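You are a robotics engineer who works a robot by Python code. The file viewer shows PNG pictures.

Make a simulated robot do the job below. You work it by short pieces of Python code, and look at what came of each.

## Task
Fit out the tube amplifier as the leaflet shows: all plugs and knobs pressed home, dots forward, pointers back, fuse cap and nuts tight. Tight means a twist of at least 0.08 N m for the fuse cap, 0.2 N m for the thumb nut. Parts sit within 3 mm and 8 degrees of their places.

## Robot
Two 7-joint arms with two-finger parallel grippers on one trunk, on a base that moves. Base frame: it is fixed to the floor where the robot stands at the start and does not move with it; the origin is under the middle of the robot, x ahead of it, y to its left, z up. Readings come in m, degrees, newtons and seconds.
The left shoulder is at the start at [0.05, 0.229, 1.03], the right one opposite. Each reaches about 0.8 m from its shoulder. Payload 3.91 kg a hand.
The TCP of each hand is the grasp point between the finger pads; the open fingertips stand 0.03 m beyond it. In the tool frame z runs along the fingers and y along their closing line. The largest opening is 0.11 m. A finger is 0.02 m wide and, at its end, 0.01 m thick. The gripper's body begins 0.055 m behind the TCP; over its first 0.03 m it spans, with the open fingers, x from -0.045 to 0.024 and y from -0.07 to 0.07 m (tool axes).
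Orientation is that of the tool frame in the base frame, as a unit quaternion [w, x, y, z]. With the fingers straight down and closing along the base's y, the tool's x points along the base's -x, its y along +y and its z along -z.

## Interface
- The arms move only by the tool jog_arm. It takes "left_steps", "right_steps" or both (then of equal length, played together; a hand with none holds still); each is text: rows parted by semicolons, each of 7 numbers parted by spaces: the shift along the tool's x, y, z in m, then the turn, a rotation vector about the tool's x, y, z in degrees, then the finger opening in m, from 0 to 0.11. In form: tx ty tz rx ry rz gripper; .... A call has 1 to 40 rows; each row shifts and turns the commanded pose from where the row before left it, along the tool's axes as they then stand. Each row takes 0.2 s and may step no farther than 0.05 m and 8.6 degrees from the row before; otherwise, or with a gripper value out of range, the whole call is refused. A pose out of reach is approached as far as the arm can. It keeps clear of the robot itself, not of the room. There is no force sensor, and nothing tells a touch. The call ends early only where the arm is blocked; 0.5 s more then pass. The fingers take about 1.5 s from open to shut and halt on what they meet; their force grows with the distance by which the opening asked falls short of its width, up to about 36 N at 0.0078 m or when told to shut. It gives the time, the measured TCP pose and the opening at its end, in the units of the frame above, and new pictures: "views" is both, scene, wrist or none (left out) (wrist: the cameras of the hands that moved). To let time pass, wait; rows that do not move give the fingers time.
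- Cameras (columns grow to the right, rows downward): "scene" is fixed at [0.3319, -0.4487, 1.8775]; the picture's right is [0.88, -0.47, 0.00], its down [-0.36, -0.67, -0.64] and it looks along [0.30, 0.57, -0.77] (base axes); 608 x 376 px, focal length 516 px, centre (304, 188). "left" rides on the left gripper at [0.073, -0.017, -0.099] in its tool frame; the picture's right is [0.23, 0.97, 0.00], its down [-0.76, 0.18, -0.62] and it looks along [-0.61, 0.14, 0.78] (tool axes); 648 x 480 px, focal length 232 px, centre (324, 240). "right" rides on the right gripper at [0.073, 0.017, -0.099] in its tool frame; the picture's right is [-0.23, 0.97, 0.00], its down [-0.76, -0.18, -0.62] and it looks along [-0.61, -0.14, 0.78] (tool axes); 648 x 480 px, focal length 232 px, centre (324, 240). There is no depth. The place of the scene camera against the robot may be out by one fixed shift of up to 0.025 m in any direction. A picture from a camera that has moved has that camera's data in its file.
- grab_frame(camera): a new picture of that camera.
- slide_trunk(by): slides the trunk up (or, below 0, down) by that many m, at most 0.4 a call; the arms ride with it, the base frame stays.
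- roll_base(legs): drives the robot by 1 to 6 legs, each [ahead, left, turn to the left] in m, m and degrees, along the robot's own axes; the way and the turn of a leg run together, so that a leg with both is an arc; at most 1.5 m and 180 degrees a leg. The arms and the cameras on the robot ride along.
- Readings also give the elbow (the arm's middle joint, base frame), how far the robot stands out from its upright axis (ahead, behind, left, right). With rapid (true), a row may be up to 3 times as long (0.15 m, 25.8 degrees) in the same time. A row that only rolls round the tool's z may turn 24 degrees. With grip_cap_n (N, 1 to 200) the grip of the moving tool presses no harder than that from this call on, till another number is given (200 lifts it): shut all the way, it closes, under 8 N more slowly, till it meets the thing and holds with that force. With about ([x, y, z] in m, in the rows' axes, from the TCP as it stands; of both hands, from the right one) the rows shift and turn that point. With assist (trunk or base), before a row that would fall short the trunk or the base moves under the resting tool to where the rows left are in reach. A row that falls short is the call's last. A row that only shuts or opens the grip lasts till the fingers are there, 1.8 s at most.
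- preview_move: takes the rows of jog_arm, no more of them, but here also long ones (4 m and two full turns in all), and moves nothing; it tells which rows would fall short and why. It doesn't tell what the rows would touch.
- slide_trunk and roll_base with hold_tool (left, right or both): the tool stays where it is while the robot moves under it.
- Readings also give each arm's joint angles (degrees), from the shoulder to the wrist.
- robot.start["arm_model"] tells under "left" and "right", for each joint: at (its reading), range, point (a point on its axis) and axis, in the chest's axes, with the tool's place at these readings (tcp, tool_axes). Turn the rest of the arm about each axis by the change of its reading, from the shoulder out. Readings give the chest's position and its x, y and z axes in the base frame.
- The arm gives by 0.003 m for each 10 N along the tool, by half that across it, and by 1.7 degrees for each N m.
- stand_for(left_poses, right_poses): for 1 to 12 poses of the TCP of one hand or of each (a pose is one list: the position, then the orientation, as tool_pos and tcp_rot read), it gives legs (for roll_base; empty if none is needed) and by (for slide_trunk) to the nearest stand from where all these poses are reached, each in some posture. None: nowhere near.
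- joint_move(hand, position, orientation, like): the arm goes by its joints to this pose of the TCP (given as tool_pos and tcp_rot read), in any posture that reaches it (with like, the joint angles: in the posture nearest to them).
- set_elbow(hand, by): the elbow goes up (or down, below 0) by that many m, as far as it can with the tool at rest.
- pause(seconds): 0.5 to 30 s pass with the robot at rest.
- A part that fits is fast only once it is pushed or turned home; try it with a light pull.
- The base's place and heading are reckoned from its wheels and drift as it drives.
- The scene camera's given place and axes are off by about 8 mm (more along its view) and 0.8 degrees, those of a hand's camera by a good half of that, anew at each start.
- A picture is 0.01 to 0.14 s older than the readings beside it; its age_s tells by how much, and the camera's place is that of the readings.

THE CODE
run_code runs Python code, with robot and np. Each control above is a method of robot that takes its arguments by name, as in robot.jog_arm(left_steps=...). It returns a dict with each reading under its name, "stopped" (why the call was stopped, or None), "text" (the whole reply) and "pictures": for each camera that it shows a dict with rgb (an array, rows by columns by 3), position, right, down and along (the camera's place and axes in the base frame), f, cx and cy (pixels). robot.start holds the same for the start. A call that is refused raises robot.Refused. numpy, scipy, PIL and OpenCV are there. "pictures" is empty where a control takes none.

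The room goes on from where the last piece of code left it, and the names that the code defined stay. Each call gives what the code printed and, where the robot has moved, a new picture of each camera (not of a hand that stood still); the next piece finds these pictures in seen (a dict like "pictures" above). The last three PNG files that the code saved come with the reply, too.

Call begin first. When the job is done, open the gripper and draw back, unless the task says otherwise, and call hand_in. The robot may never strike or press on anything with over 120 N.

Request:
begin()

```text
The code runs in /workdir/runs/start0.
time: 0.0
left_tool_pos: [0.3805, 0.1696, 1.0595]
left_tcp_rot: [-0.002, -0.001, 1.0, 0.0]
left_finger_gap: 0.1103
left_joint angles: [108.9, 41.3, -71.1, 105.4, -66.0, 115.2, -108.0]
left_elbow: [0.28, 0.42, 1.1149]
right_tool_pos: [0.3953, -0.1308, 1.0357]
right_tcp_rot: [0.0, 0.0, 1.0, -0.001]
right_finger_gap: 0.1097
right_joint angles: [102.1, 33.8, -67.7, 103.4, -72.0, 115.2, -104.4]
right_elbow: [0.3107, -0.3859, 1.0935]
trunk travel left (down, up): [-0.25, 0.253]
robot x, y, heading: [-0.0019, -0.0014, -0.0]
stands out: [0.441, 0.295, 0.487, 0.454]
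chest position: [-0.0004, 0.0002, 1.0302]
chest axes: [[1.0, 0.0, 0.0], [0.0, 1.0, 0.0], [0.0, 0.0, 1.0]]
at 0 s; pictures: scene, right, left
```

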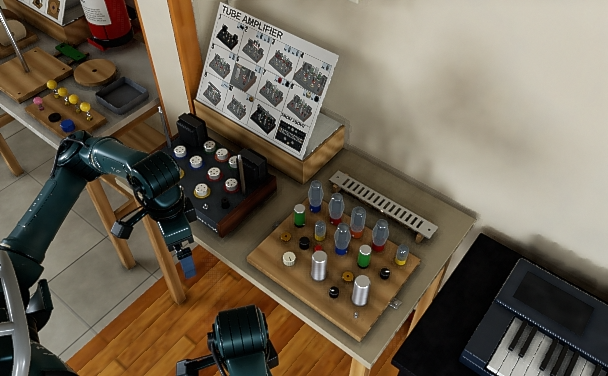

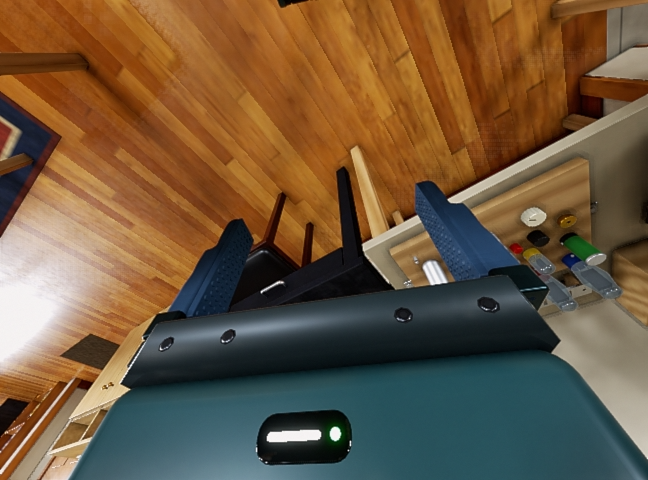

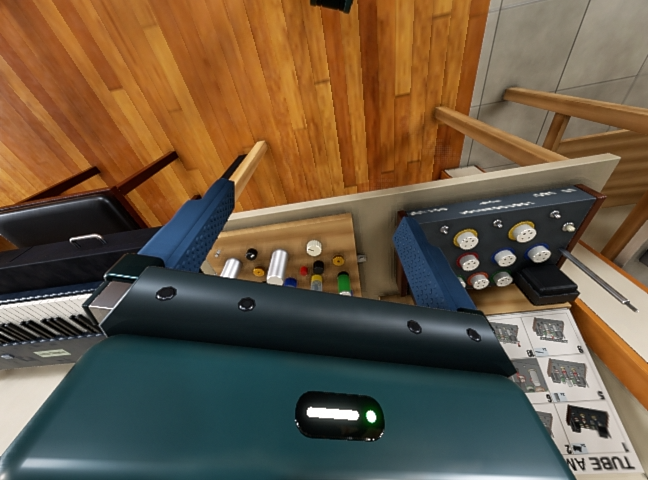

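```python
import numpy as np, cv2, json
from PIL import Image
s=robot.start
for k,v in s.items():
    if k=='pictures':
        for c,p in v.items():
            print(c,{a:(b if a!='rgb' else b.shape) for a,b in p.items()})
    else: print(k,v)
im=Image.fromarray(s['pictures']['scene']['rgb'])
im.crop((150,0,480,376)).resize((1320,1504),Image.LANCZOS).save('a.png')
```

```text
stopped None
text time: 0.0
left_tool_pos: [0.3805, 0.1696, 1.0595]
left_tcp_rot: [-0.002, -0.001, 1.0, 0.0]
left_finger_gap: 0.1103
left_joint angles: [108.9, 41.3, -71.1, 105.4, -66.0, 115.2, -108.0]
left_elbow: [0.28, 0.42, 1.1149]
right_tool_pos: [0.3953, -0.1308, 1.0357]
right_tcp_rot: [0.0, 0.0, 1.0, -0.001]
right_finger_gap: 0.1097
right_joint angles: [102.1, 33.8, -67.7, 103.4, -72.0, 115.2, -104.4]
right_elbow: [0.3107, -0.3859, 1.0935]
trunk travel left (down, up): [-0.25, 0.253]
robot x, y, heading: [-0.0019, -0.0014, -0.0]
stands out: [0.441, 0.295, 0.487, 0.454]
chest position: [-0.0004, 0.0002, 1.0302]
chest axes: [[1.0, 0.0, 0.0], [0.0, 1.0, 0.0], [0.0, 0.0, 1.0]]
time 0.0
left_tool_pos [0.3805, 0.1696, 1.0595]
left_tcp_rot [-0.002, -0.001, 1.0, 0.0]
left_finger_gap 0.1103
left_joint angles [108.9, 41.3, -71.1, 105.4, -66.0, 115.2, -108.0]
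left_elbow [0.28, 0.42, 1.1149]
right_tool_pos [0.3953, -0.1308, 1.0357]
right_tcp_rot [0.0, 0.0, 1.0, -0.001]
right_finger_gap 0.1097
right_joint angles [102.1, 33.8, -67.7, 103.4, -72.0, 115.2, -104.4]
right_elbow [0.3107, -0.3859, 1.0935]
trunk travel left (down, up) [-0.25, 0.253]
robot x, y, heading [-0.0019, -0.0014, -0.0]
stands out [0.441, 0.295, 0.487, 0.454]
chest position [-0.0004, 0.0002, 1.0302]
chest axes [[1.0, 0.0, 0.0], [0.0, 1.0, 0.0], [0.0, 0.0, 1.0]]
scene {'position': array([ 0.3319, -0.4487,  1.8775]), 'right': array([ 0.8806, -0.4739,  0.    ]), 'down': array([-0.3632, -0.6748, -0.6424]), 'along': array([ 0.3044,  0.5657, -0.7664]), 'f': 516.5, 'cx': 304.0, 'cy': 188.0, 'age_s': 0.03, 'rgb': (376, 608, 3)}
right {'position': array([ 0.322 , -0.1125,  1.1349]), 'right': array([ 0.2263,  0.974 , -0.0014]), 'down': array([ 0.7615, -0.1761,  0.6237]), 'along': array([ 0.6073, -0.1422, -0.7816]), 'f': 232.5, 'cx': 324.0, 'cy': 240.0, 'age_s': 0.033, 'rgb': (480, 648, 3)}
left {'position': array([0.308 , 0.1529, 1.1567]), 'right': array([-2.280e-01,  9.737e-01, -9.000e-04]), 'down': array([0.7606, 0.1787, 0.6241]), 'along': array([ 0.6079,  0.1416, -0.7812]), 'f': 232.5, 'cx': 324.0, 'cy': 240.0, 'age_s': 0.041, 'rgb': (480, 648, 3)}
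arm_model {'left': {'at': [108.86, 41.31, -71.1, 105.43, -65.96, 115.16, -107.95], 'range': [[-66.0, 170.0], [-23.0, 147.0], [-147.0, 147.0], [2.0, 144.0], [-164.0, 164.0], [-115.0, 115.0], [-172.0, 172.0]], 'point': [[0.05, 0.1646, 0.0], [0.05, 0.229, 0.0], [0.1161, 0.2904, 0.0226], [0.2801, 0.4194, 0.0854], [0.3232, 0.3457, 0.1337], [0.3803, 0.1702, 0.2204], [0.3803, 0.1702, 0.1654]], 'axis': [[0.0, -1.0, 0.0], [-0.3232, 0.0, 0.9463], [-0.7108, -0.6601, -0.2428], [0.5081, -0.2433, -0.8262], [-0.2797, 0.8607, -0.4254], [0.9509, 0.3094, 0.0006], [-0.0007, 0.0001, 1.0]], 'slides': [False, False, False, False, False, False, False], 'tcp': [0.3804, 0.1701, 0.0304], 'tool_axes': [[-1.0, -0.0012, -0.0007], [-0.0012, 1.0, -0.0001], [0.0007, -0.0001, -1.0]]}, 'right': {'at': [102.06, 33.83, -67.72, 103.39, -72.0, 115.16, -104.38], 'range': [[-66.0, 170.0], [-23.0, 147.0], [-147.0, 147.0], [2.0, 144.0], [-164.0, 164.0], [-115.0, 115.0], [-172.0, 172.0]], 'point': [[0.05, -0.1646, 0.0], [0.05, -0.229, 0.0], [0.1256, -0.2808, 0.0161], [0.3103, -0.3862, 0.0634], [0.3497, -0.3093, 0.1098], [0.3956, -0.1305, 0.1965], [0.3956, -0.1305, 0.1415]], 'axis': [[0.0, -1.0, 0.0], [0.2089, 0.0, -0.9779], [0.8124, -0.5567, 0.1735], [-0.3997, -0.315, 0.8608], [0.2249, 0.8767, 0.4252], [-0.9687, 0.2484, 0.0001], [-0.0001, 0.0001, -1.0]], 'slides': [False, False, False, False, False, False, False], 'tcp': [0.3955, -0.1304, 0.0065], 'tool_axes': [[-1.0, 0.0001, 0.0001], [0.0001, 1.0, 0.0001], [-0.0001, 0.0001, -1.0]]}}
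at 0 s; pictures: a.png
```

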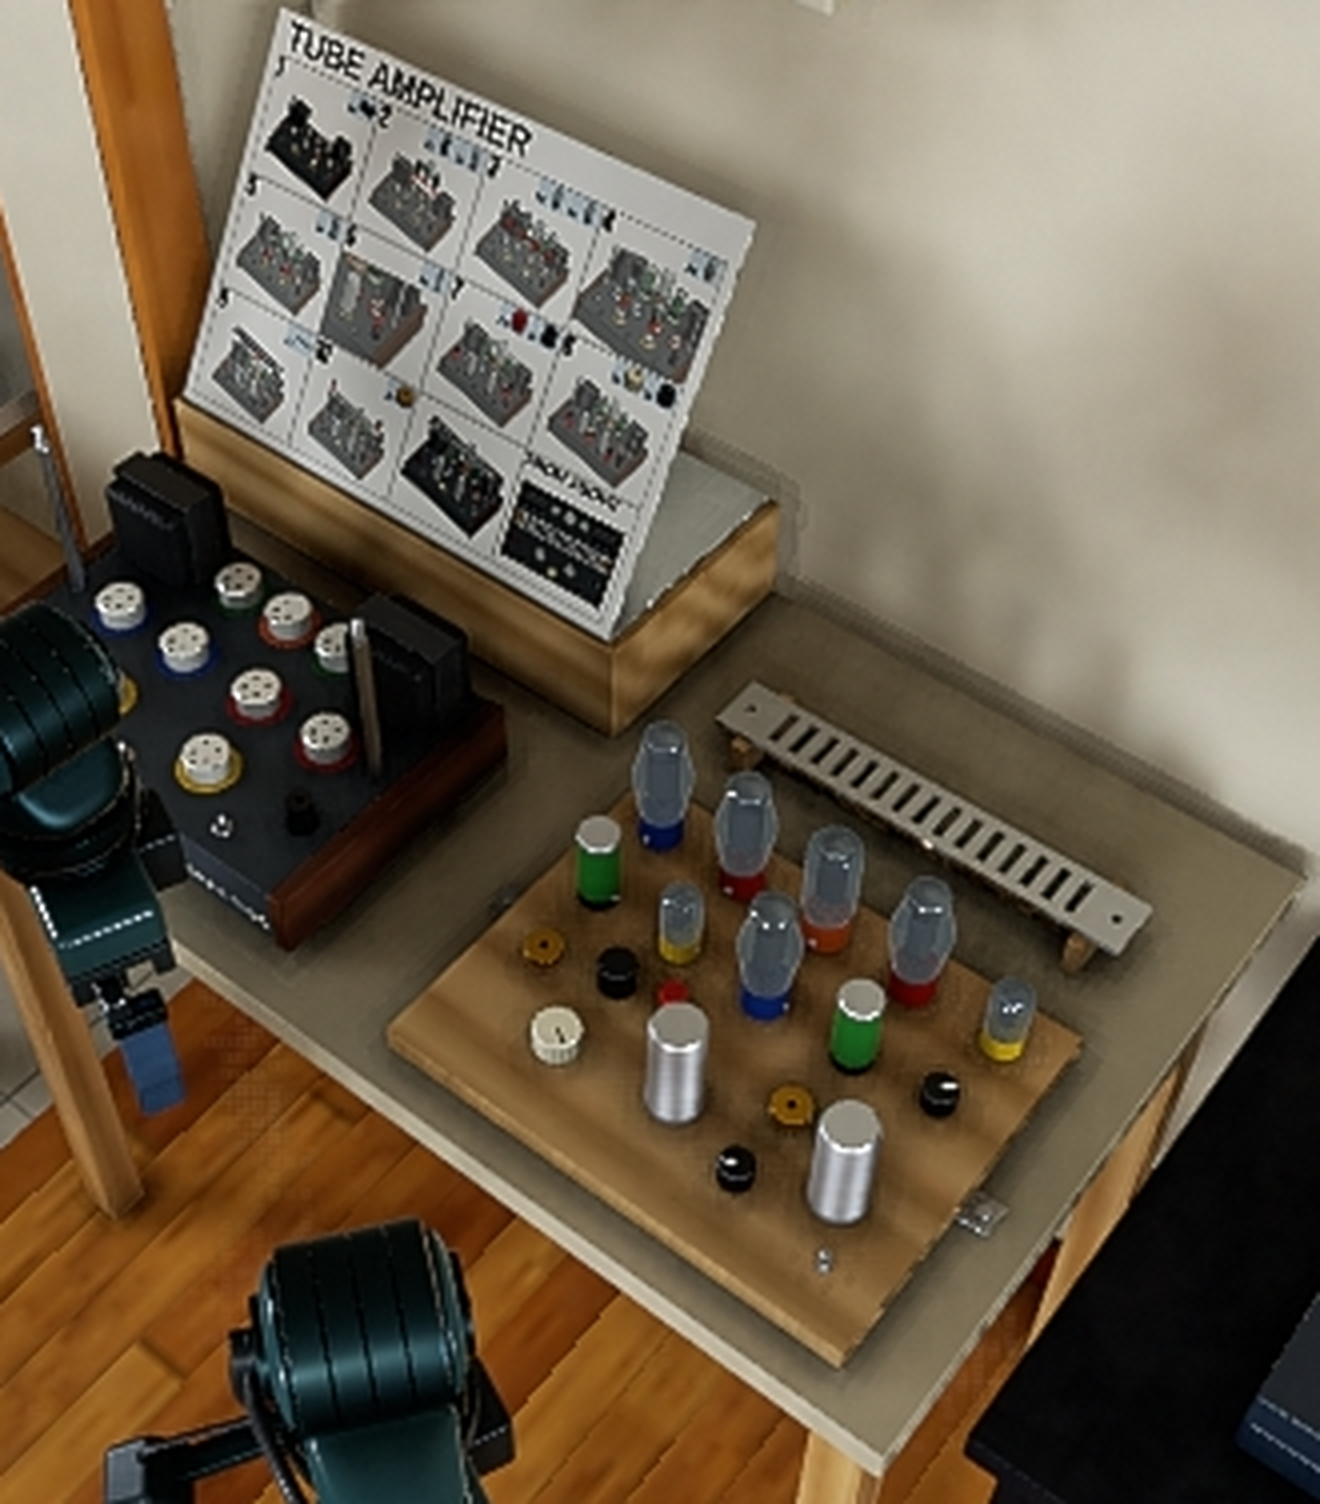

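```python
from scipy.spatial.transform import Rotation as Rot
np.set_printoptions(precision=4,suppress=True,linewidth=160)
def q2R(q): return Rot.from_quat([q[1],q[2],q[3],q[0]]).as_matrix()
def R2q(R):
    q=Rot.from_matrix(R).as_quat(); return [q[3],q[0],q[1],q[2]]
def ray(p,u,v):
    d=np.array(p['along'])+np.array(p['right'])*(u-p['cx'])/p['f']+np.array(p['down'])*(v-p['cy'])/p['f']
    return np.array(p['position']),d/np.linalg.norm(d)
def proj(p,X):
    d=np.array(X)-np.array(p['position'])
    z=d@p['along']
    return np.array([p['cx']+p['f']*(d@p['right'])/z,p['cy']+p['f']*(d@p['down'])/z]).T
def tri(obs):
    A=np.zeros((3,3));b=np.zeros(3);rs=[]
    for p,u,v in obs:
        o,d=ray(p,u,v);M=np.eye(3)-np.outer(d,d);A+=M;b+=M@o;rs.append((o,M))
    X=np.linalg.solve(A,b)
    return X,[round(float(np.linalg.norm(M@(X-o))),4) for o,M in rs]
def onz(p,u,v,z):
    o,d=ray(p,u,v);return o+d*(z-o[2])/d[2]
P0=robot.start['pictures']
print('cream knob',tri([(P0['scene'],289,257),(P0['left'],314,247),(P0['right'],533,216)]))
print('yellow sock',tri([(P0['scene'],202,189),(P0['left'],467,239)]))
print('blue sock',tri([(P0['scene'],180,151),(P0['left'],540,254)]))
print('board corner',tri([(P0['scene'],247,257),(P0['left'],352,213),(P0['right'],586,158)]))
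print('table corner',tri([(P0['scene'],369,364),(P0['right'],362,243)]))
print('left post top',tri([(P0['scene'],159.5,108),(P0['left'],635,309)]))
print('leaflet top-left',tri([(P0['scene'],220,2),(P0['left'],646,478)]))
Image.fromarray(P0['left']['rgb']).resize((1296,960),Image.LANCZOS).save('a.png')
```

```text
cream knob (array([0.6335, 0.2017, 0.7687]), [0.012, 0.0046, 0.0079])
yellow sock (array([0.5121, 0.4729, 0.81  ]), [0.0051, 0.0051])
blue sock (array([0.5036, 0.6146, 0.8285]), [0.0031, 0.0031])
board corner (array([0.5407, 0.2594, 0.757 ]), [0.012, 0.0055, 0.0082])
table corner (array([ 0.6844, -0.111 ,  0.6996]), [0.008, 0.008])
left post top (array([0.4901, 0.6669, 0.9513]), [0.0007, 0.0007])
leaflet top-left (array([0.7572, 0.8497, 1.0954]), [0.003, 0.003])
at 0 s; pictures: a.png
```

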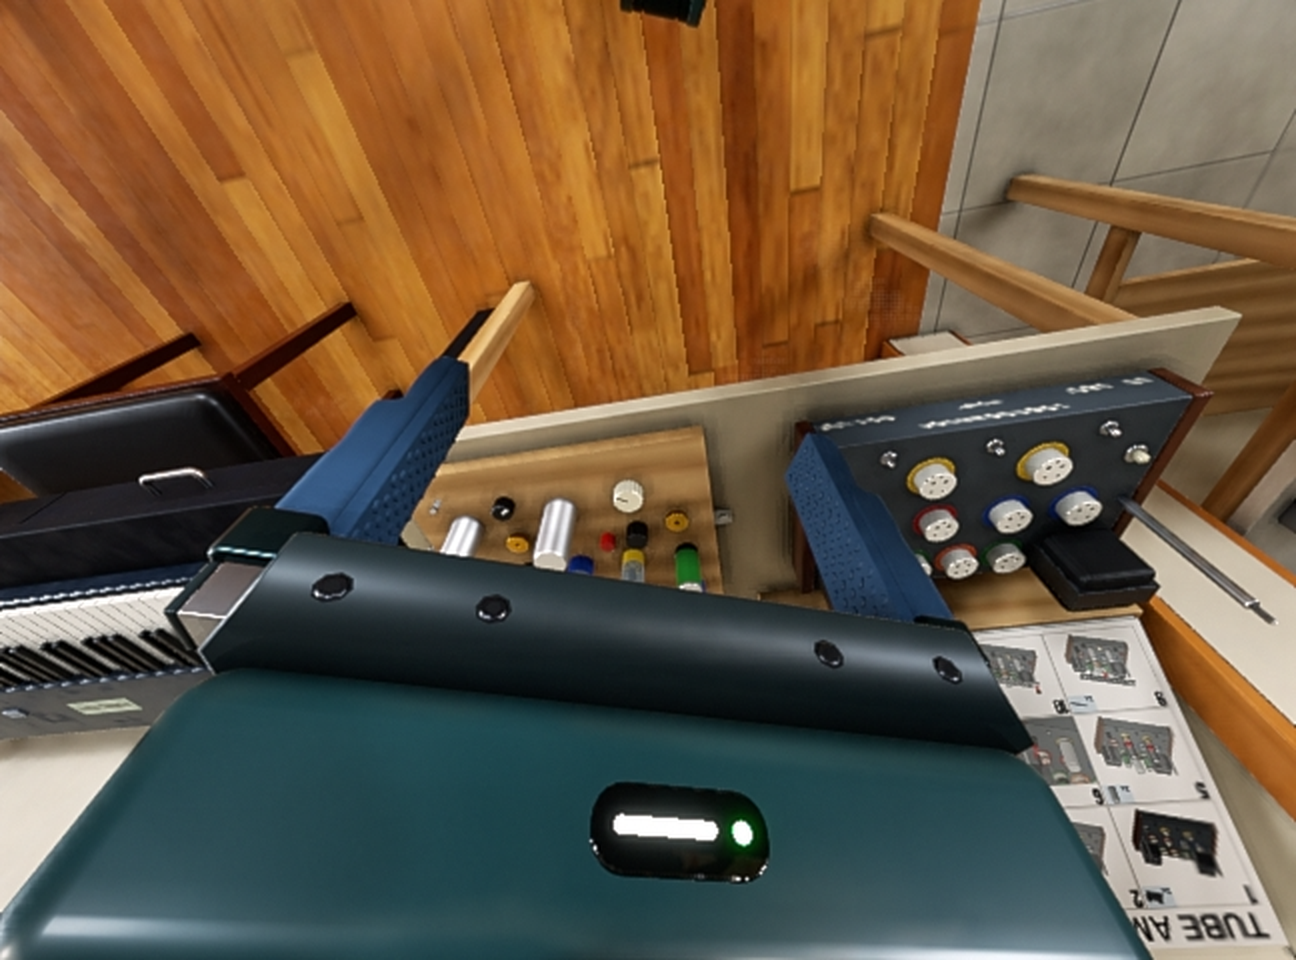

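```python
for z in (0.70,0.72,0.74):
    print(z)
    print(' FL',onz(P0['left'],621,157,z),' front pts',onz(P0['left'],235,218,z),onz(P0['right'],363,244,z),onz(P0['right'],647,90,z))
    print(' scene FR',onz(P0['scene'],369,364,z),'BR',onz(P0['scene'],477,219,z),'front',onz(P0['scene'],194,235,z))
S=P0['scene']
for n,(u,v,z) in dict(boardFL=(247,257,.745),boardFR=(360,339,.745),boardBR=(420,261,.745),guardL=(337,177,.78),guardR=(429,229,.78),ampFR=(220,224,.79),ampBR=(275,177,.79),leafBL=(196,99,.83),leafBR=(303,159,.83),leafTR=(339,55,1.09),leafTL=(220,2,1.09)).items():
    print(n,onz(S,u,v,z))
```

```text
0.7
 FL [0.3285 0.7534 0.7   ]  front pts [0.6469 0.018  0.7   ] [ 0.6933 -0.1023  0.7   ] [0.4798 0.3732 0.7   ]
 scene FR [ 0.6802 -0.1187  0.7   ] BR [1.1768 0.0874 0.7   ] front [0.4515 0.4153 0.7   ]
0.72
 FL [0.3276 0.7271 0.72  ]  front pts [0.632  0.0239 0.72  ] [ 0.6762 -0.1027  0.72  ] [0.4726 0.3509 0.72  ]
 scene FR [ 0.6743 -0.1243  0.72  ] BR [1.1624 0.0783 0.72  ] front [0.4495 0.4006 0.72  ]
0.74
 FL [0.3267 0.7008 0.74  ]  front pts [0.6172 0.0298 0.74  ] [ 0.6592 -0.1032  0.74  ] [0.4653 0.3286 0.74  ]
 scene FR [ 0.6684 -0.1299  0.74  ] BR [1.1481 0.0692 0.74  ] front [0.4475 0.3859 0.74  ]
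boardFL [0.5428 0.2528 0.745 ]
boardFR [ 0.6805 -0.0724  0.745 ]
boardBR [0.9275 0.0321 0.745 ]
guardL [0.869  0.3529 0.78  ]
guardR [0.988  0.0849 0.78  ]
ampFR [0.5141 0.35   0.79  ]
ampBR [0.7114 0.4278 0.79  ]
leafBL [0.624  0.7991 0.83  ]
leafBR [0.7953 0.4183 0.83  ]
leafTR [0.9315 0.4782 1.09  ]
leafTL [0.7616 0.855  1.09  ]
at 0 s; pictures: none, as the robot has not moved
```

```python
r=robot.slide_trunk(by=0.08)
r=robot.roll_base(legs=[[0,0,23.2],[0.2,0.0,0]])
print(r['text'])
```

```text
time: 4.6
left_tool_pos: [0.4721, 0.3792, 1.1402]
left_tcp_rot: [0.0, -0.195, 0.981, 0.0]
left_finger_gap: 0.1103
left_joint angles: [108.8, 41.3, -71.0, 105.5, -66.0, 115.2, -107.9]
left_elbow: [0.2857, 0.5703, 1.1968]
right_tool_pos: [0.6013, 0.1069, 1.1163]
right_tcp_rot: [0.0, -0.195, 0.981, -0.001]
right_finger_gap: 0.1097
right_joint angles: [102.0, 33.8, -67.7, 103.4, -72.0, 115.2, -104.4]
right_elbow: [0.6186, -0.1615, 1.1745]
trunk travel left (down, up): [-0.33, 0.173]
robot x, y, heading: [0.1864, 0.0778, 22.4]
stands out: [0.441, 0.295, 0.487, 0.454]
chest position: [0.1867, 0.0773, 1.1105]
chest axes: [[0.9243, 0.3817, -0.0002], [-0.3817, 0.9243, 0.0], [0.0002, 0.0001, 1.0]]
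at 5 s; pictures: scene, right, left
```

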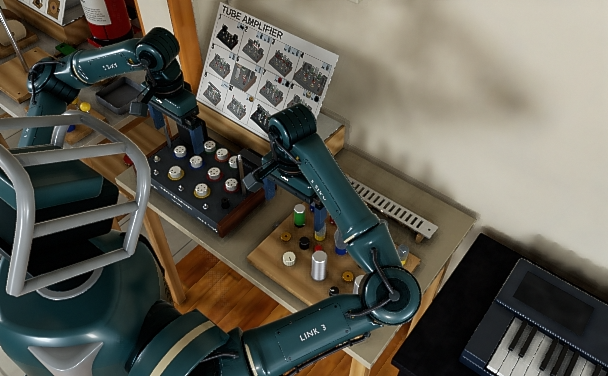

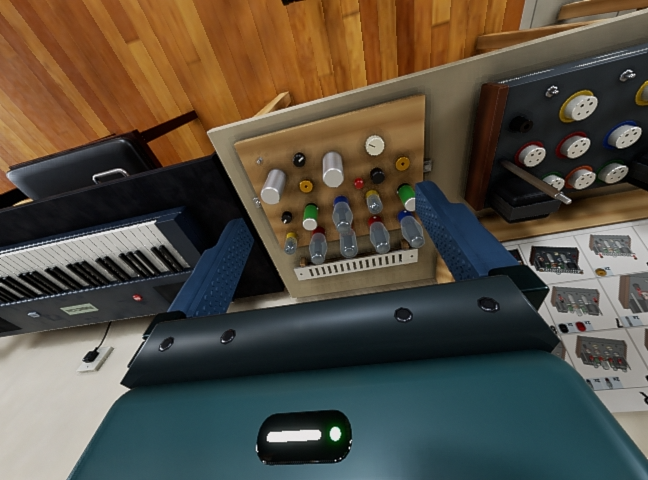

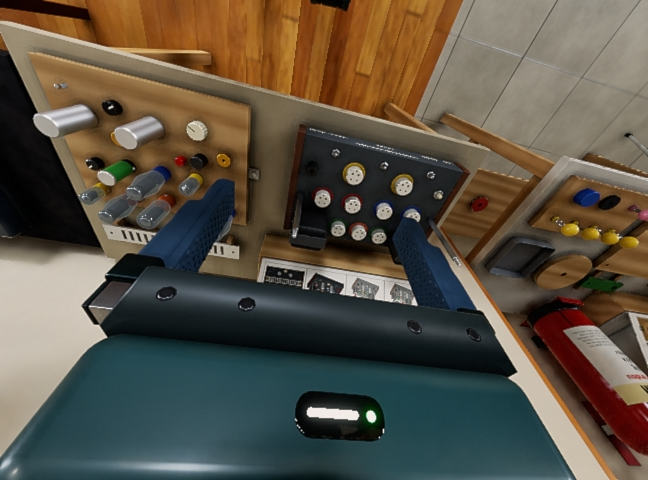

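```python
TH=np.radians(22.9)
RW=Rot.from_rotvec([0,0,TH]).as_matrix()   # W -> base
st={'r':r}
def upd(r):
    st['r']=r; return r
def pose(h,r=None):
    r=r or st['r']
    return RW.T@np.array(r[h+'_tool_pos']), RW.T@q2R(r[h+'_tcp_rot'])
def gap(h): return st['r'][h+'_finger_gap']
def Rz(a): return Rot.from_rotvec([0,0,np.radians(a)]).as_matrix()
def Ry(a): return Rot.from_rotvec([0,np.radians(a),0]).as_matrix()
def Rx(a): return Rot.from_rotvec([np.radians(a),0,0]).as_matrix()
DOWN=np.diag([-1.,1,-1])
def Rd(yaw=0): return Rz(yaw)@DOWN
G={'left':0.11,'right':0.11}
def mkrows(p0,R0,p1,R1,g,step=0.04,astep=8.0):
    rv=Rot.from_matrix(R0.T@R1).as_rotvec()
    n=int(max(1,np.ceil(np.linalg.norm(p1-p0)/step-1e-9),np.ceil(np.degrees(np.linalg.norm(rv))/astep-1e-9)))
    rows=[];R=R0.copy();dR=Rot.from_rotvec(rv/n).as_matrix()
    for i in range(n):
        t=R.T@(p1-p0)/n
        rows.append(list(t)+list(np.degrees(rv/n))+[g]);R=R@dR
    return rows
def txt(rows): return '; '.join(' '.join('%.6f'%x for x in r) for r in rows)
def jog(h,rows,**k):
    for i in range(0,len(rows),40):
        r=upd(robot.jog_arm(**{h+'_steps':txt(rows[i:i+40])},**k))
        if r['stopped']:
            print('STOPPED',r['stopped']);break
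    G[h]=rows[-1][6]
    return r
def path_rows(h,wps,g=None,step=0.04,astep=8.0):
    p,R=pose(h);rows=[]
    g=G[h] if g is None else g
    for p1,R1 in wps:
        p1=p if p1 is None else np.array(p1,float);R1=R if R1 is None else R1
        rows+=mkrows(p,R,p1,R1,g,step,astep);p,R=p1,R1
    return rows
def move(h,p=None,R=None,g=None,step=0.04,astep=8.0,**k):
    return jog(h,path_rows(h,[(p,R)],g,step,astep),**k)
def prev(h,wps):
    rows=path_rows(h,wps,step=10,astep=170)
    return robot.preview_move(**{h+'_steps':txt(rows)})['text']
def W(pic):
    o=dict(pic)
    for k in('position','right','down','along'): o[k]=RW.T@np.array(pic[k])
    return o
SH=[]
def snap(h,tag=''):
    r=robot.grab_frame(camera=h)
    p=W(r['pictures'][h]);p['hand']=h;p['tag']=tag
    if h!='scene':
        rr=r if h+'_tool_pos' in r else st['r']
        p['tp'],p['tR']=pose(h,rr);p['gap']=rr[h+'_finger_gap']
    p['id']=len(SH);SH.append(p);return p
def show(h):
    p,R=pose(h);print(h,p,'z',R[:,2],'x',R[:,0],'gap',gap(h),'J',st['r'][h+'_joint angles'])
def save(a,n='a.png',s=2,box=None,rot=False):
    im=Image.fromarray(a['rgb'] if isinstance(a,dict) else a)
    if box: im=im.crop(box)
    im=im.resize((int(im.width*s),int(im.height*s)),Image.BICUBIC)
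    if rot: im=im.rotate(180)
    im.save(n)
show('left');show('right')
a=snap('left');b=snap('right');c=snap('scene')
print(robot.grab_frame(camera='left').keys())
L0=W(P0['left']);R0_=W(P0['right']);S0=W(P0['scene'])
print('cream',tri([(a,197,130),(b,375,144),(L0,314,247),(R0_,533,216)]))
print('ysock',tri([(a,353,174),(b,584,106),(L0,467,239)]))
print('leaf BR',tri([(a,262,258),(S0,303,159)]))
Rl=Ry(-70)@Rd(180)
print(Rl)
print(prev('left',[([0.62,0.28,1.14],Rd(-90)),([0.62,0.28,1.14],Rd(180)),([0.8,0.28,1.05],Rl)]))
print(prev('left',[([0.62,0.28,1.14],Rd(90)),([0.62,0.28,1.14],Rd(180)),([0.8,0.28,1.05],Rl)]))
```

```text
left [0.5824 0.1656 1.1402] z [ 0.  0. -1.] x [-1.      0.0072  0.    ] gap 0.1103 J [108.8, 41.3, -71.0, 105.5, -66.0, 115.2, -107.9]
right [ 0.5955 -0.1355  1.1163] z [-0.0004 -0.002  -1.    ] x [-1.      0.0072  0.0004] gap 0.1097 J [102.0, 33.8, -67.7, 103.4, -72.0, 115.2, -104.4]
dict_keys(['stopped', 'text', 'taken', 'pictures'])
cream (array([ 0.6677, -0.056 ,  0.7707]), [0.0021, 0.0021, 0.004, 0.0019])
ysock (array([0.6706, 0.2467, 0.8094]), [0.0046, 0.008, 0.0078])
leaf BR (array([0.9105, 0.0856, 0.822 ]), [0.0078, 0.0078])
[[ 0.342  -0.      0.9397]
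 [-0.     -1.      0.    ]
 [ 0.9397 -0.     -0.342 ]]
left hand would fall short: row 1, 2, 3 (row 1: joint 6, 7 at its end (1 is at the shoulder); short by 0.052 m and 39.0 degrees; another posture of the arm reaches the last pose; with assist the robot looks for a place from which the rows are in reach)
every row is in reach
at 5 s; pictures: scene
```

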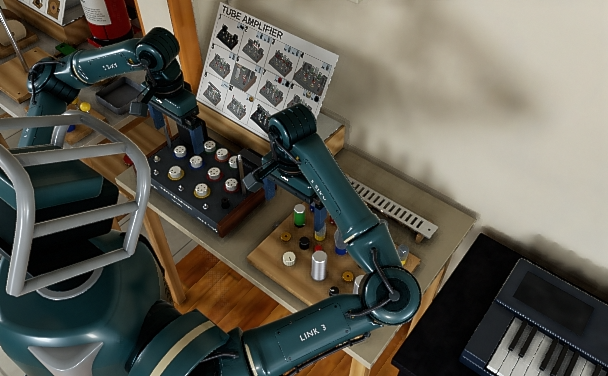

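```python
r=jog('left',path_rows('left',[([0.60,0.28,1.14],Rd(90)),([0.62,0.28,1.14],Rd(180))]))
r=move('left',[0.82,0.28,1.06],Rl)
show('left')
a=snap('left','leaf');save(a)
```

```text
left [0.8195 0.2773 1.0569] z [ 0.9396 -0.0032 -0.3423] x [ 0.3423 -0.0017  0.9396] gap 0.1103 J [110.7, 58.7, -113.9, 107.7, -152.3, 46.1, 82.9]
at 12 s; pictures: scene, left, a.png
```

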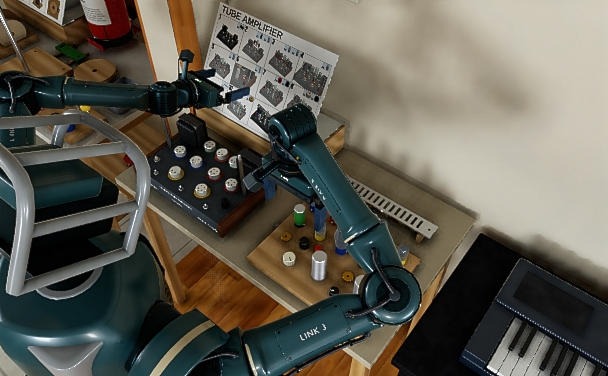

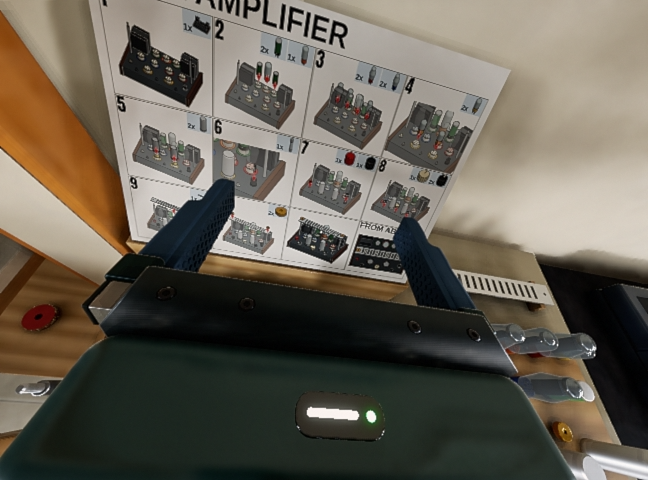

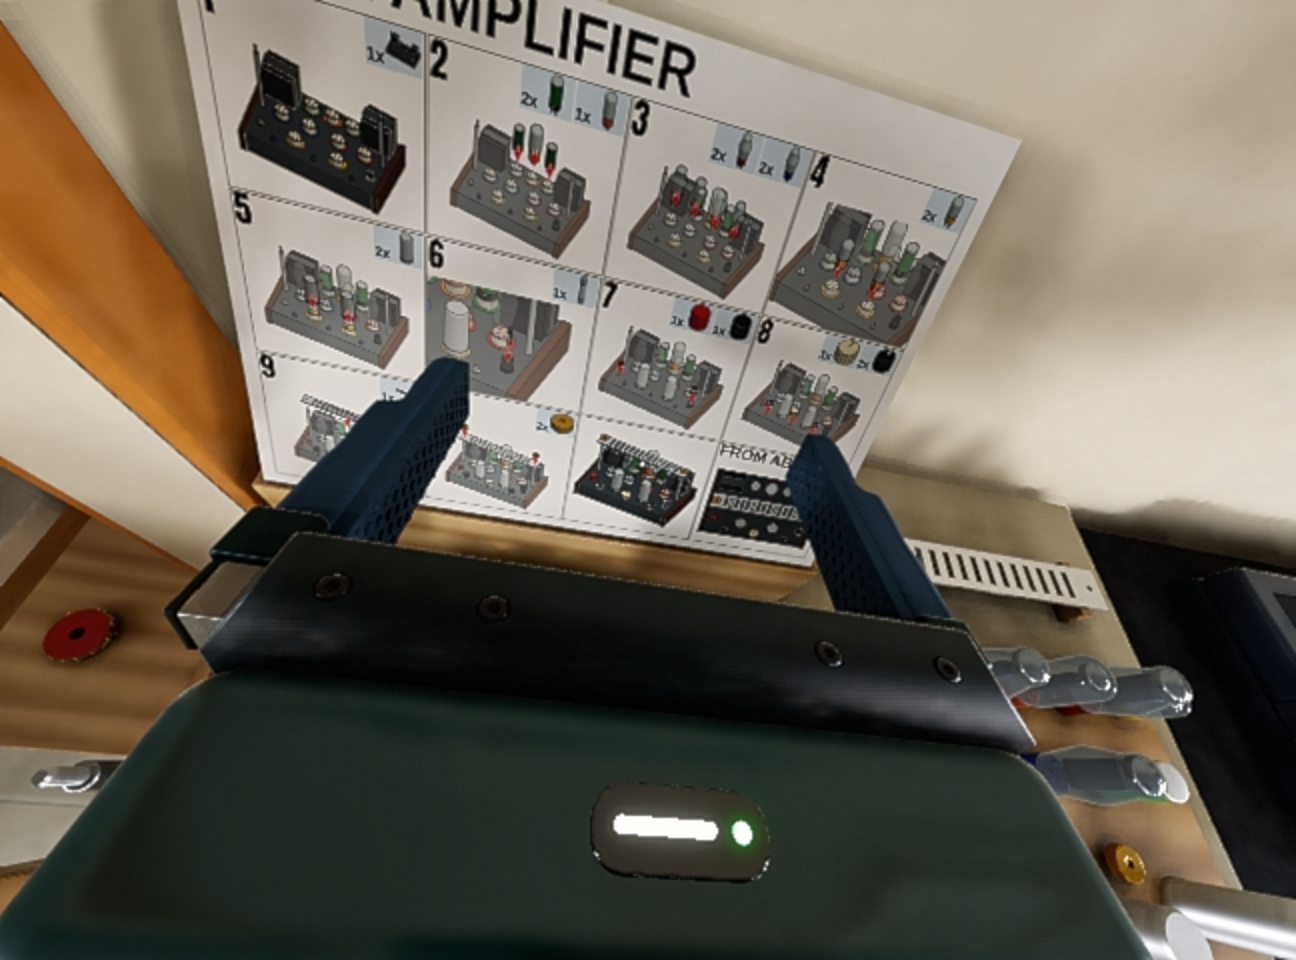

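```python
print('TR',tri([(a,510,70),(S0,339,55)]))
print('BL',tri([(a,130,240),(S0,196,99)]))
print('BR',tri([(a,404,282),(S0,303,159),(SH[0],262,258)]))
r=move('left',[0.85,0.38,1.08],Rl)
b=snap('left','leaf');save(b)
```

```text
TR (array([1.0607, 0.0894, 1.0789]), [0.0026, 0.0026])
BL (array([0.9309, 0.5527, 0.7689]), [0.0015, 0.0015])
BR (array([0.914 , 0.0879, 0.8164]), [0.003, 0.0072, 0.009])
at 13 s; pictures: scene, left, a.png
```

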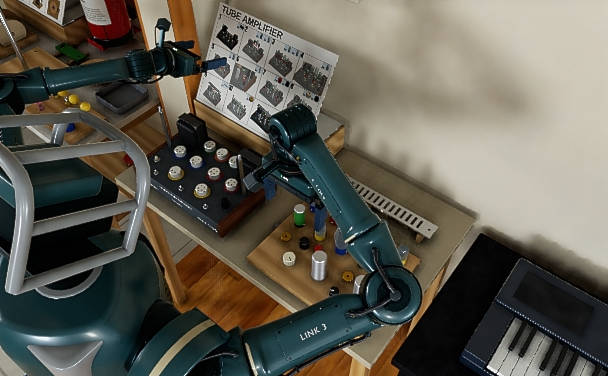

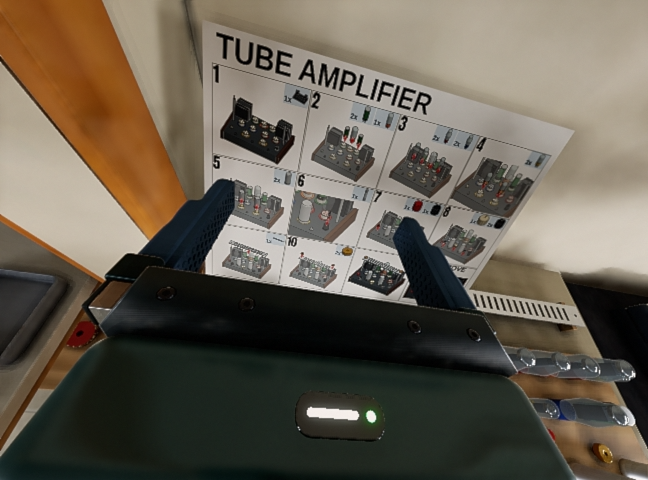

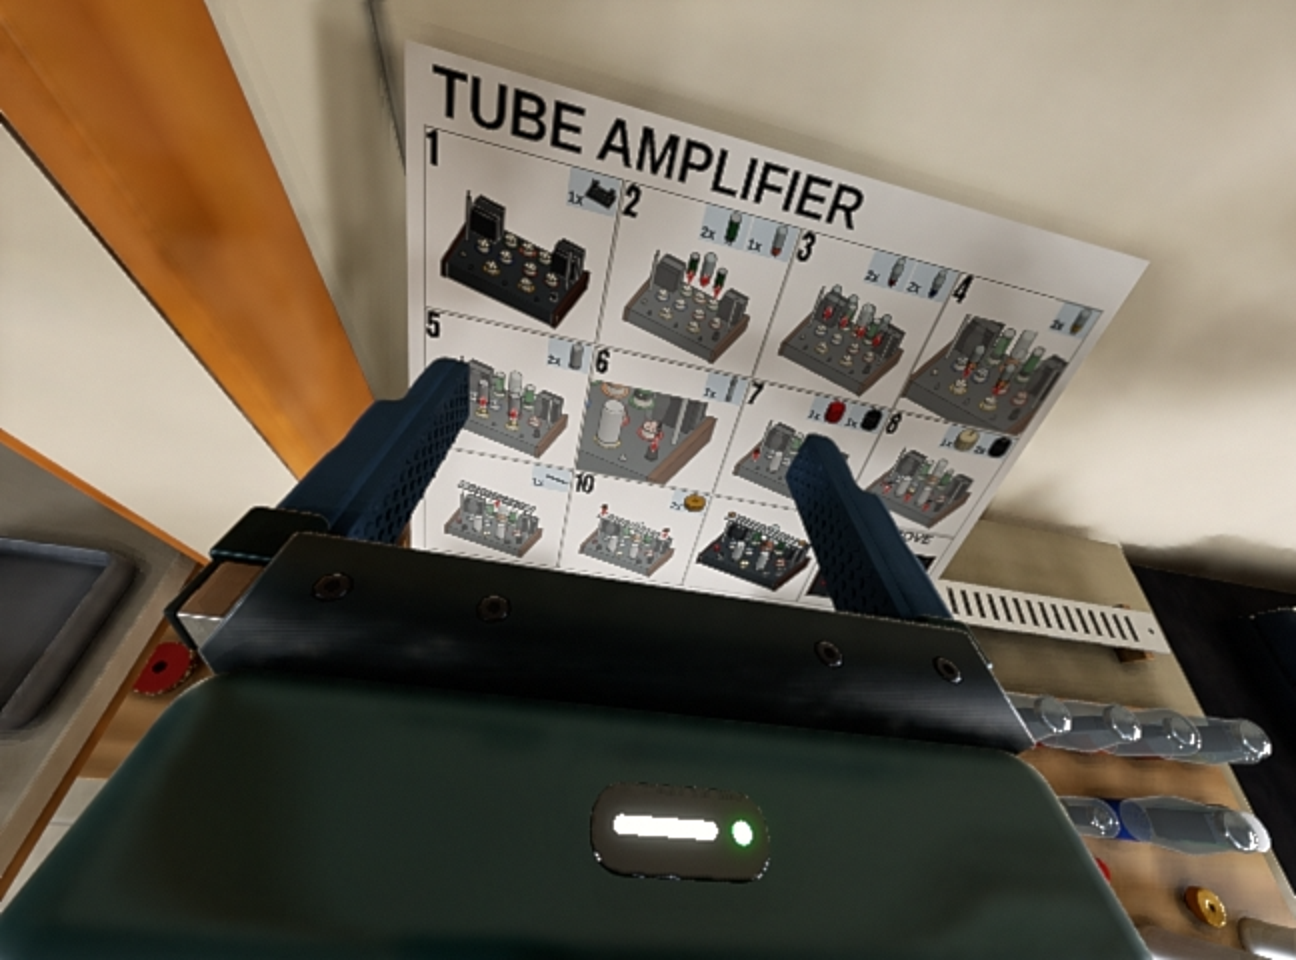

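```python
def matches(a,b,ma=None,mb=None,s=2):
    sift=cv2.SIFT_create(contrastThreshold=0.02)
    def f(p,m):
        g=cv2.resize(cv2.cvtColor(p['rgb'],cv2.COLOR_RGB2GRAY),None,fx=s,fy=s,interpolation=cv2.INTER_CUBIC)
        mm=None if m is None else cv2.resize(m,None,fx=s,fy=s,interpolation=cv2.INTER_NEAREST)
        k,d=sift.detectAndCompute(g,mm)
        return np.array([x.pt for x in k])/s+0.5/s,d   # continuous pixel coords (pixel i spans i..i+1)
    ka,da=f(a,ma);kb,db=f(b,mb)
    m=cv2.BFMatcher().knnMatch(da,db,k=2)
    m=[x for x,y in m if x.distance<0.75*y.distance]
    return ka[[x.queryIdx for x in m]],kb[[x.trainIdx for x in m]]
m=np.zeros((480,648),np.uint8);m[:260,100:570]=255
ua,ub=matches(a,b,m,m)
X=[]
for p,q in zip(ua,ub):
    if np.linalg.norm(p-q)<3: continue
    x,e=tri([(a,*p),(b,*q)])
    if max(e)<0.002 and .85<x[0]<1.1 and x[2]>.83: X.append(x)
X=np.array(X);print(len(X))
for it in range(4):
    c=X.mean(0);n=np.linalg.svd(X-c)[2][2];d=(X-c)@n
    X=X[abs(d)<2*d.std()]
n=n*np.sign(n[2]);print(c,n,d.std(),len(X))
LC,LN=c,n
def onplane(p,u,v,c,n):
    o,d=ray(p,u,v);return o+d*((c-o)@n)/(d@n)
for nm,p,uv in (('TL',b,(203,20)),('TR',b,(574,130)),('TR',a,(510,70)),('BL',a,(130,240)),('BR',a,(404,282))): print(nm,onplane(p,*uv,c,n))
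```

```text
530
[1.0134 0.3215 1.004 ] [-0.8647 -0.0013  0.5022] 0.0007536142102731218 440
TL [1.0603 0.5111 1.0853]
TR [1.0605 0.0918 1.0847]
TR [1.0589 0.0923 1.0818]
BL [0.9075 0.5165 0.8223]
BR [0.9089 0.0954 0.8236]
at 13 s; pictures: none, as the robot has not moved
```

```python
LU=np.array([LN[2],0,-LN[0]]);LU/=np.linalg.norm(LU);LB=np.array([0.908,0,0.823])
LB=LB+LN*((LC-LB)@LN)
def lp(l,s,off=0): return LB+np.array([0,l,0])+LU*s+LN*off
def rect(p,l,s,w=0.11,h=0.10,res=6000):
    xs=np.arange(int(w*res));ys=np.arange(int(h*res))
    xx,yy=np.meshgrid(xs,ys)
    X=LB+np.array([0,1.,0])*(l+w/2-xx[...,None]/res)+LU*(s+h/2-yy[...,None]/res)
    uv=proj(p,X.reshape(-1,3)).reshape(len(ys),len(xs),2).astype(np.float32)-0.5
    return cv2.remap(p['rgb'],uv[...,0],uv[...,1],cv2.INTER_CUBIC)
Rl2=Ry(-65)@Rd(180)
LP={}
for k,(l,s_) in zip((1,2,3,4,8,7,6,5),[(0.455,.222),(.355,.222),(.253,.222),(.15,.222),(.15,.135),(.253,.135),(.355,.135),(.455,.135)]):
    tgt=lp(l-0.005,s_-0.035,0.056)
    if k==1: move('left',tgt+LN*0.03,Rl2)
    r=move('left',tgt,Rl2)
    if r['stopped']: break
    p=snap('left','leaf');LP[k]=(p,l,s_)
    print(k,pose('left')[0]-tgt)
move('left',pose('left')[0]+LN*0.03)
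ims=[rect(*LP[k]) for k in sorted(LP)]
Image.fromarray(np.vstack([np.hstack(ims[:2]),np.hstack(ims[2:4])])).save('a.png')
Image.fromarray(np.vstack([np.hstack(ims[4:6]),np.hstack(ims[6:8])])).save('b.png')
```

```text
1 [-0.0006 -0.0005 -0.0008]
2 [-0.0019  0.003   0.0005]
3 [ 0.0028 -0.0028 -0.0007]
4 [-0.0022 -0.0014 -0.0016]
8 [ 0.0007  0.0009 -0.0006]
7 [0.0014 0.0005 0.0025]
6 [-0.0018 -0.0011  0.0004]
5 [ 0.0019  0.0012 -0.003 ]
at 24 s; pictures: scene, left, a.png, b.png
```

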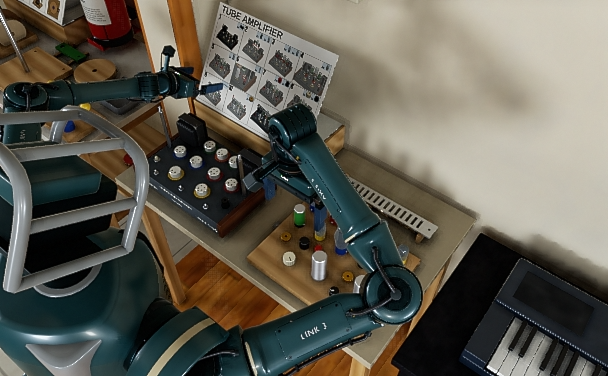

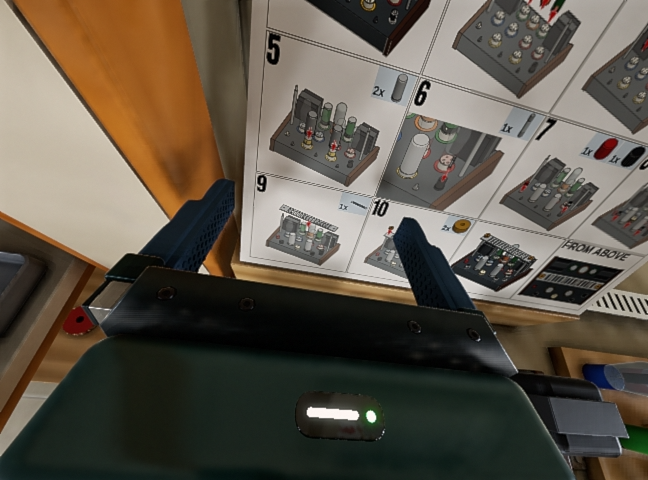

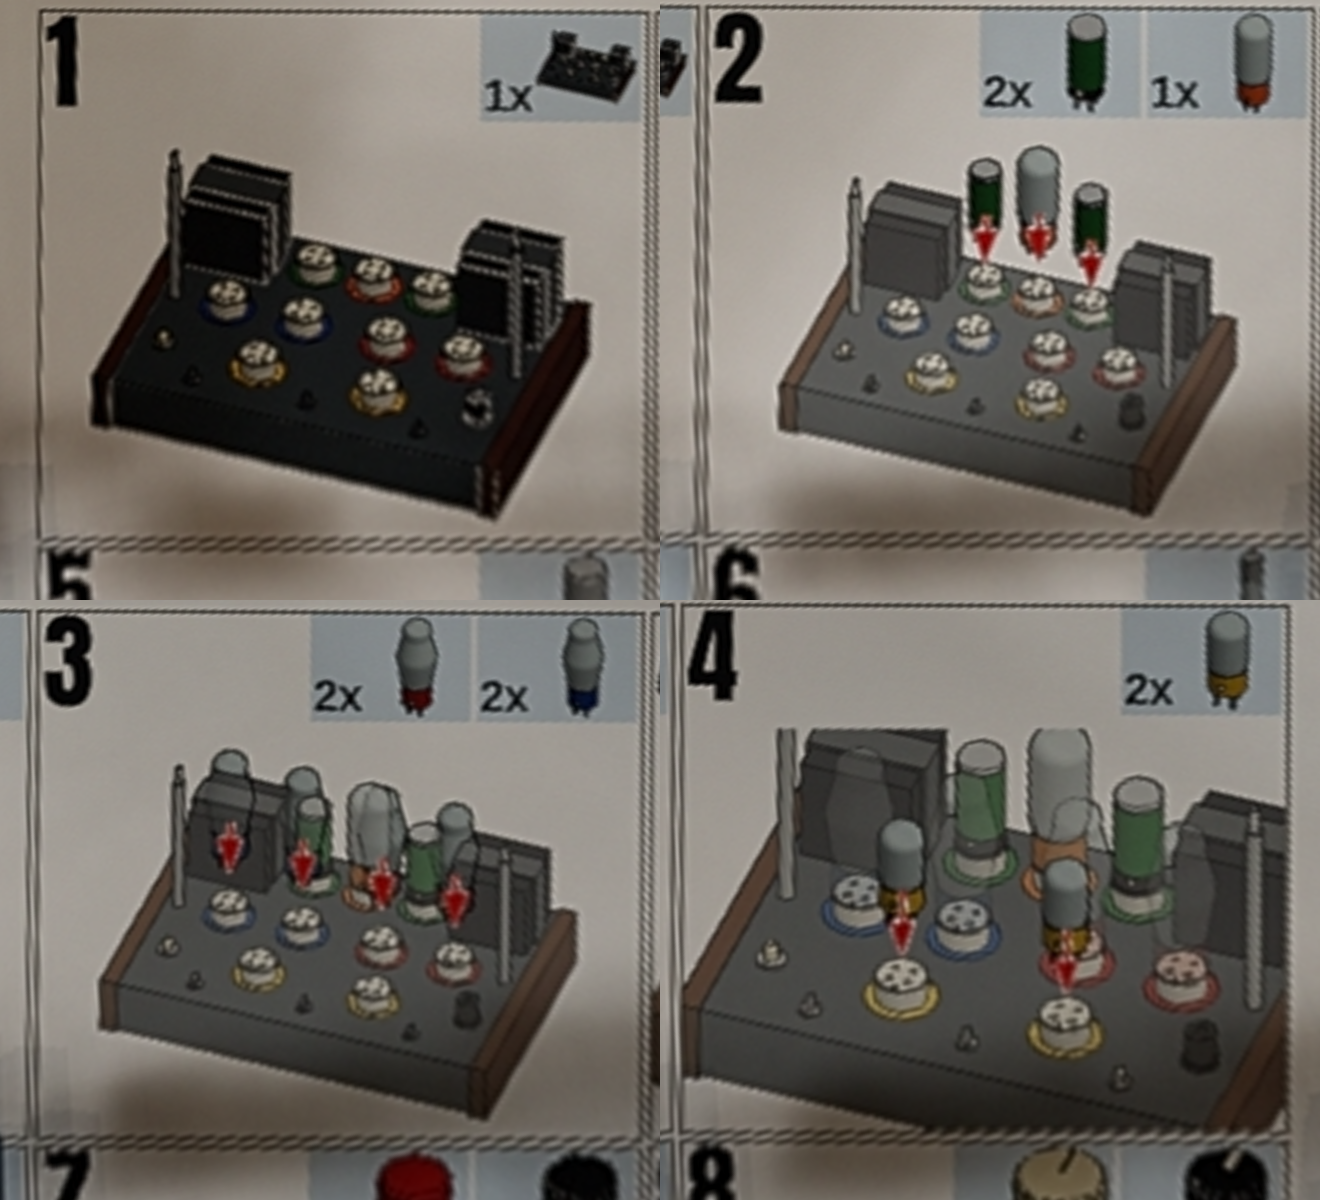

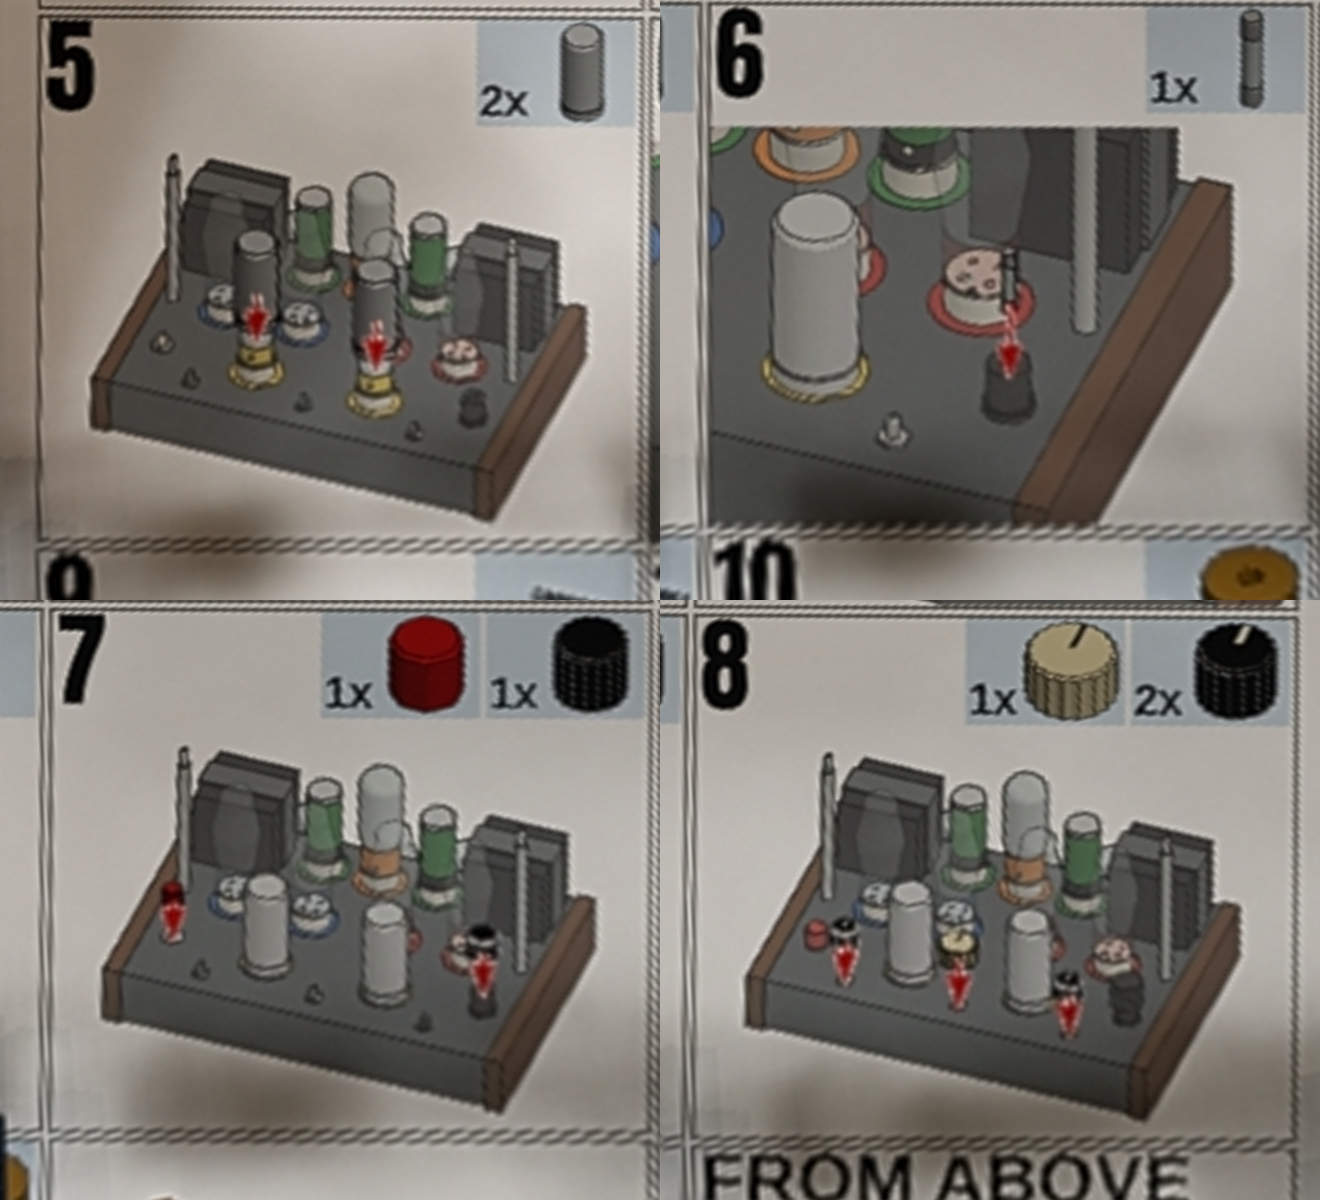

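```python
Rl3=Ry(-40)@Rd(180)
move('left',[0.87,0.42,1.0],Rl3)
for k,(l,tl) in zip((9,10,11,12),[(0.455,0.42),(.355,.35),(.253,.25),(.15,.16)]):
    r=move('left',[0.885,tl,0.93],Rl3)
    if r['stopped']: break
    p=snap('left','leaf');LP[k]=(p,l,0.048)
move('left',[0.85,0.2,1.05])
ims=[rect(*LP[k]) for k in (9,10,11,12)]
Image.fromarray(np.vstack([np.hstack(ims[:2]),np.hstack(ims[2:4])])).save('a.png')
save(LP[12][0],'b.png')
```

```text
at 31 s; pictures: scene, left, a.png, b.png
```

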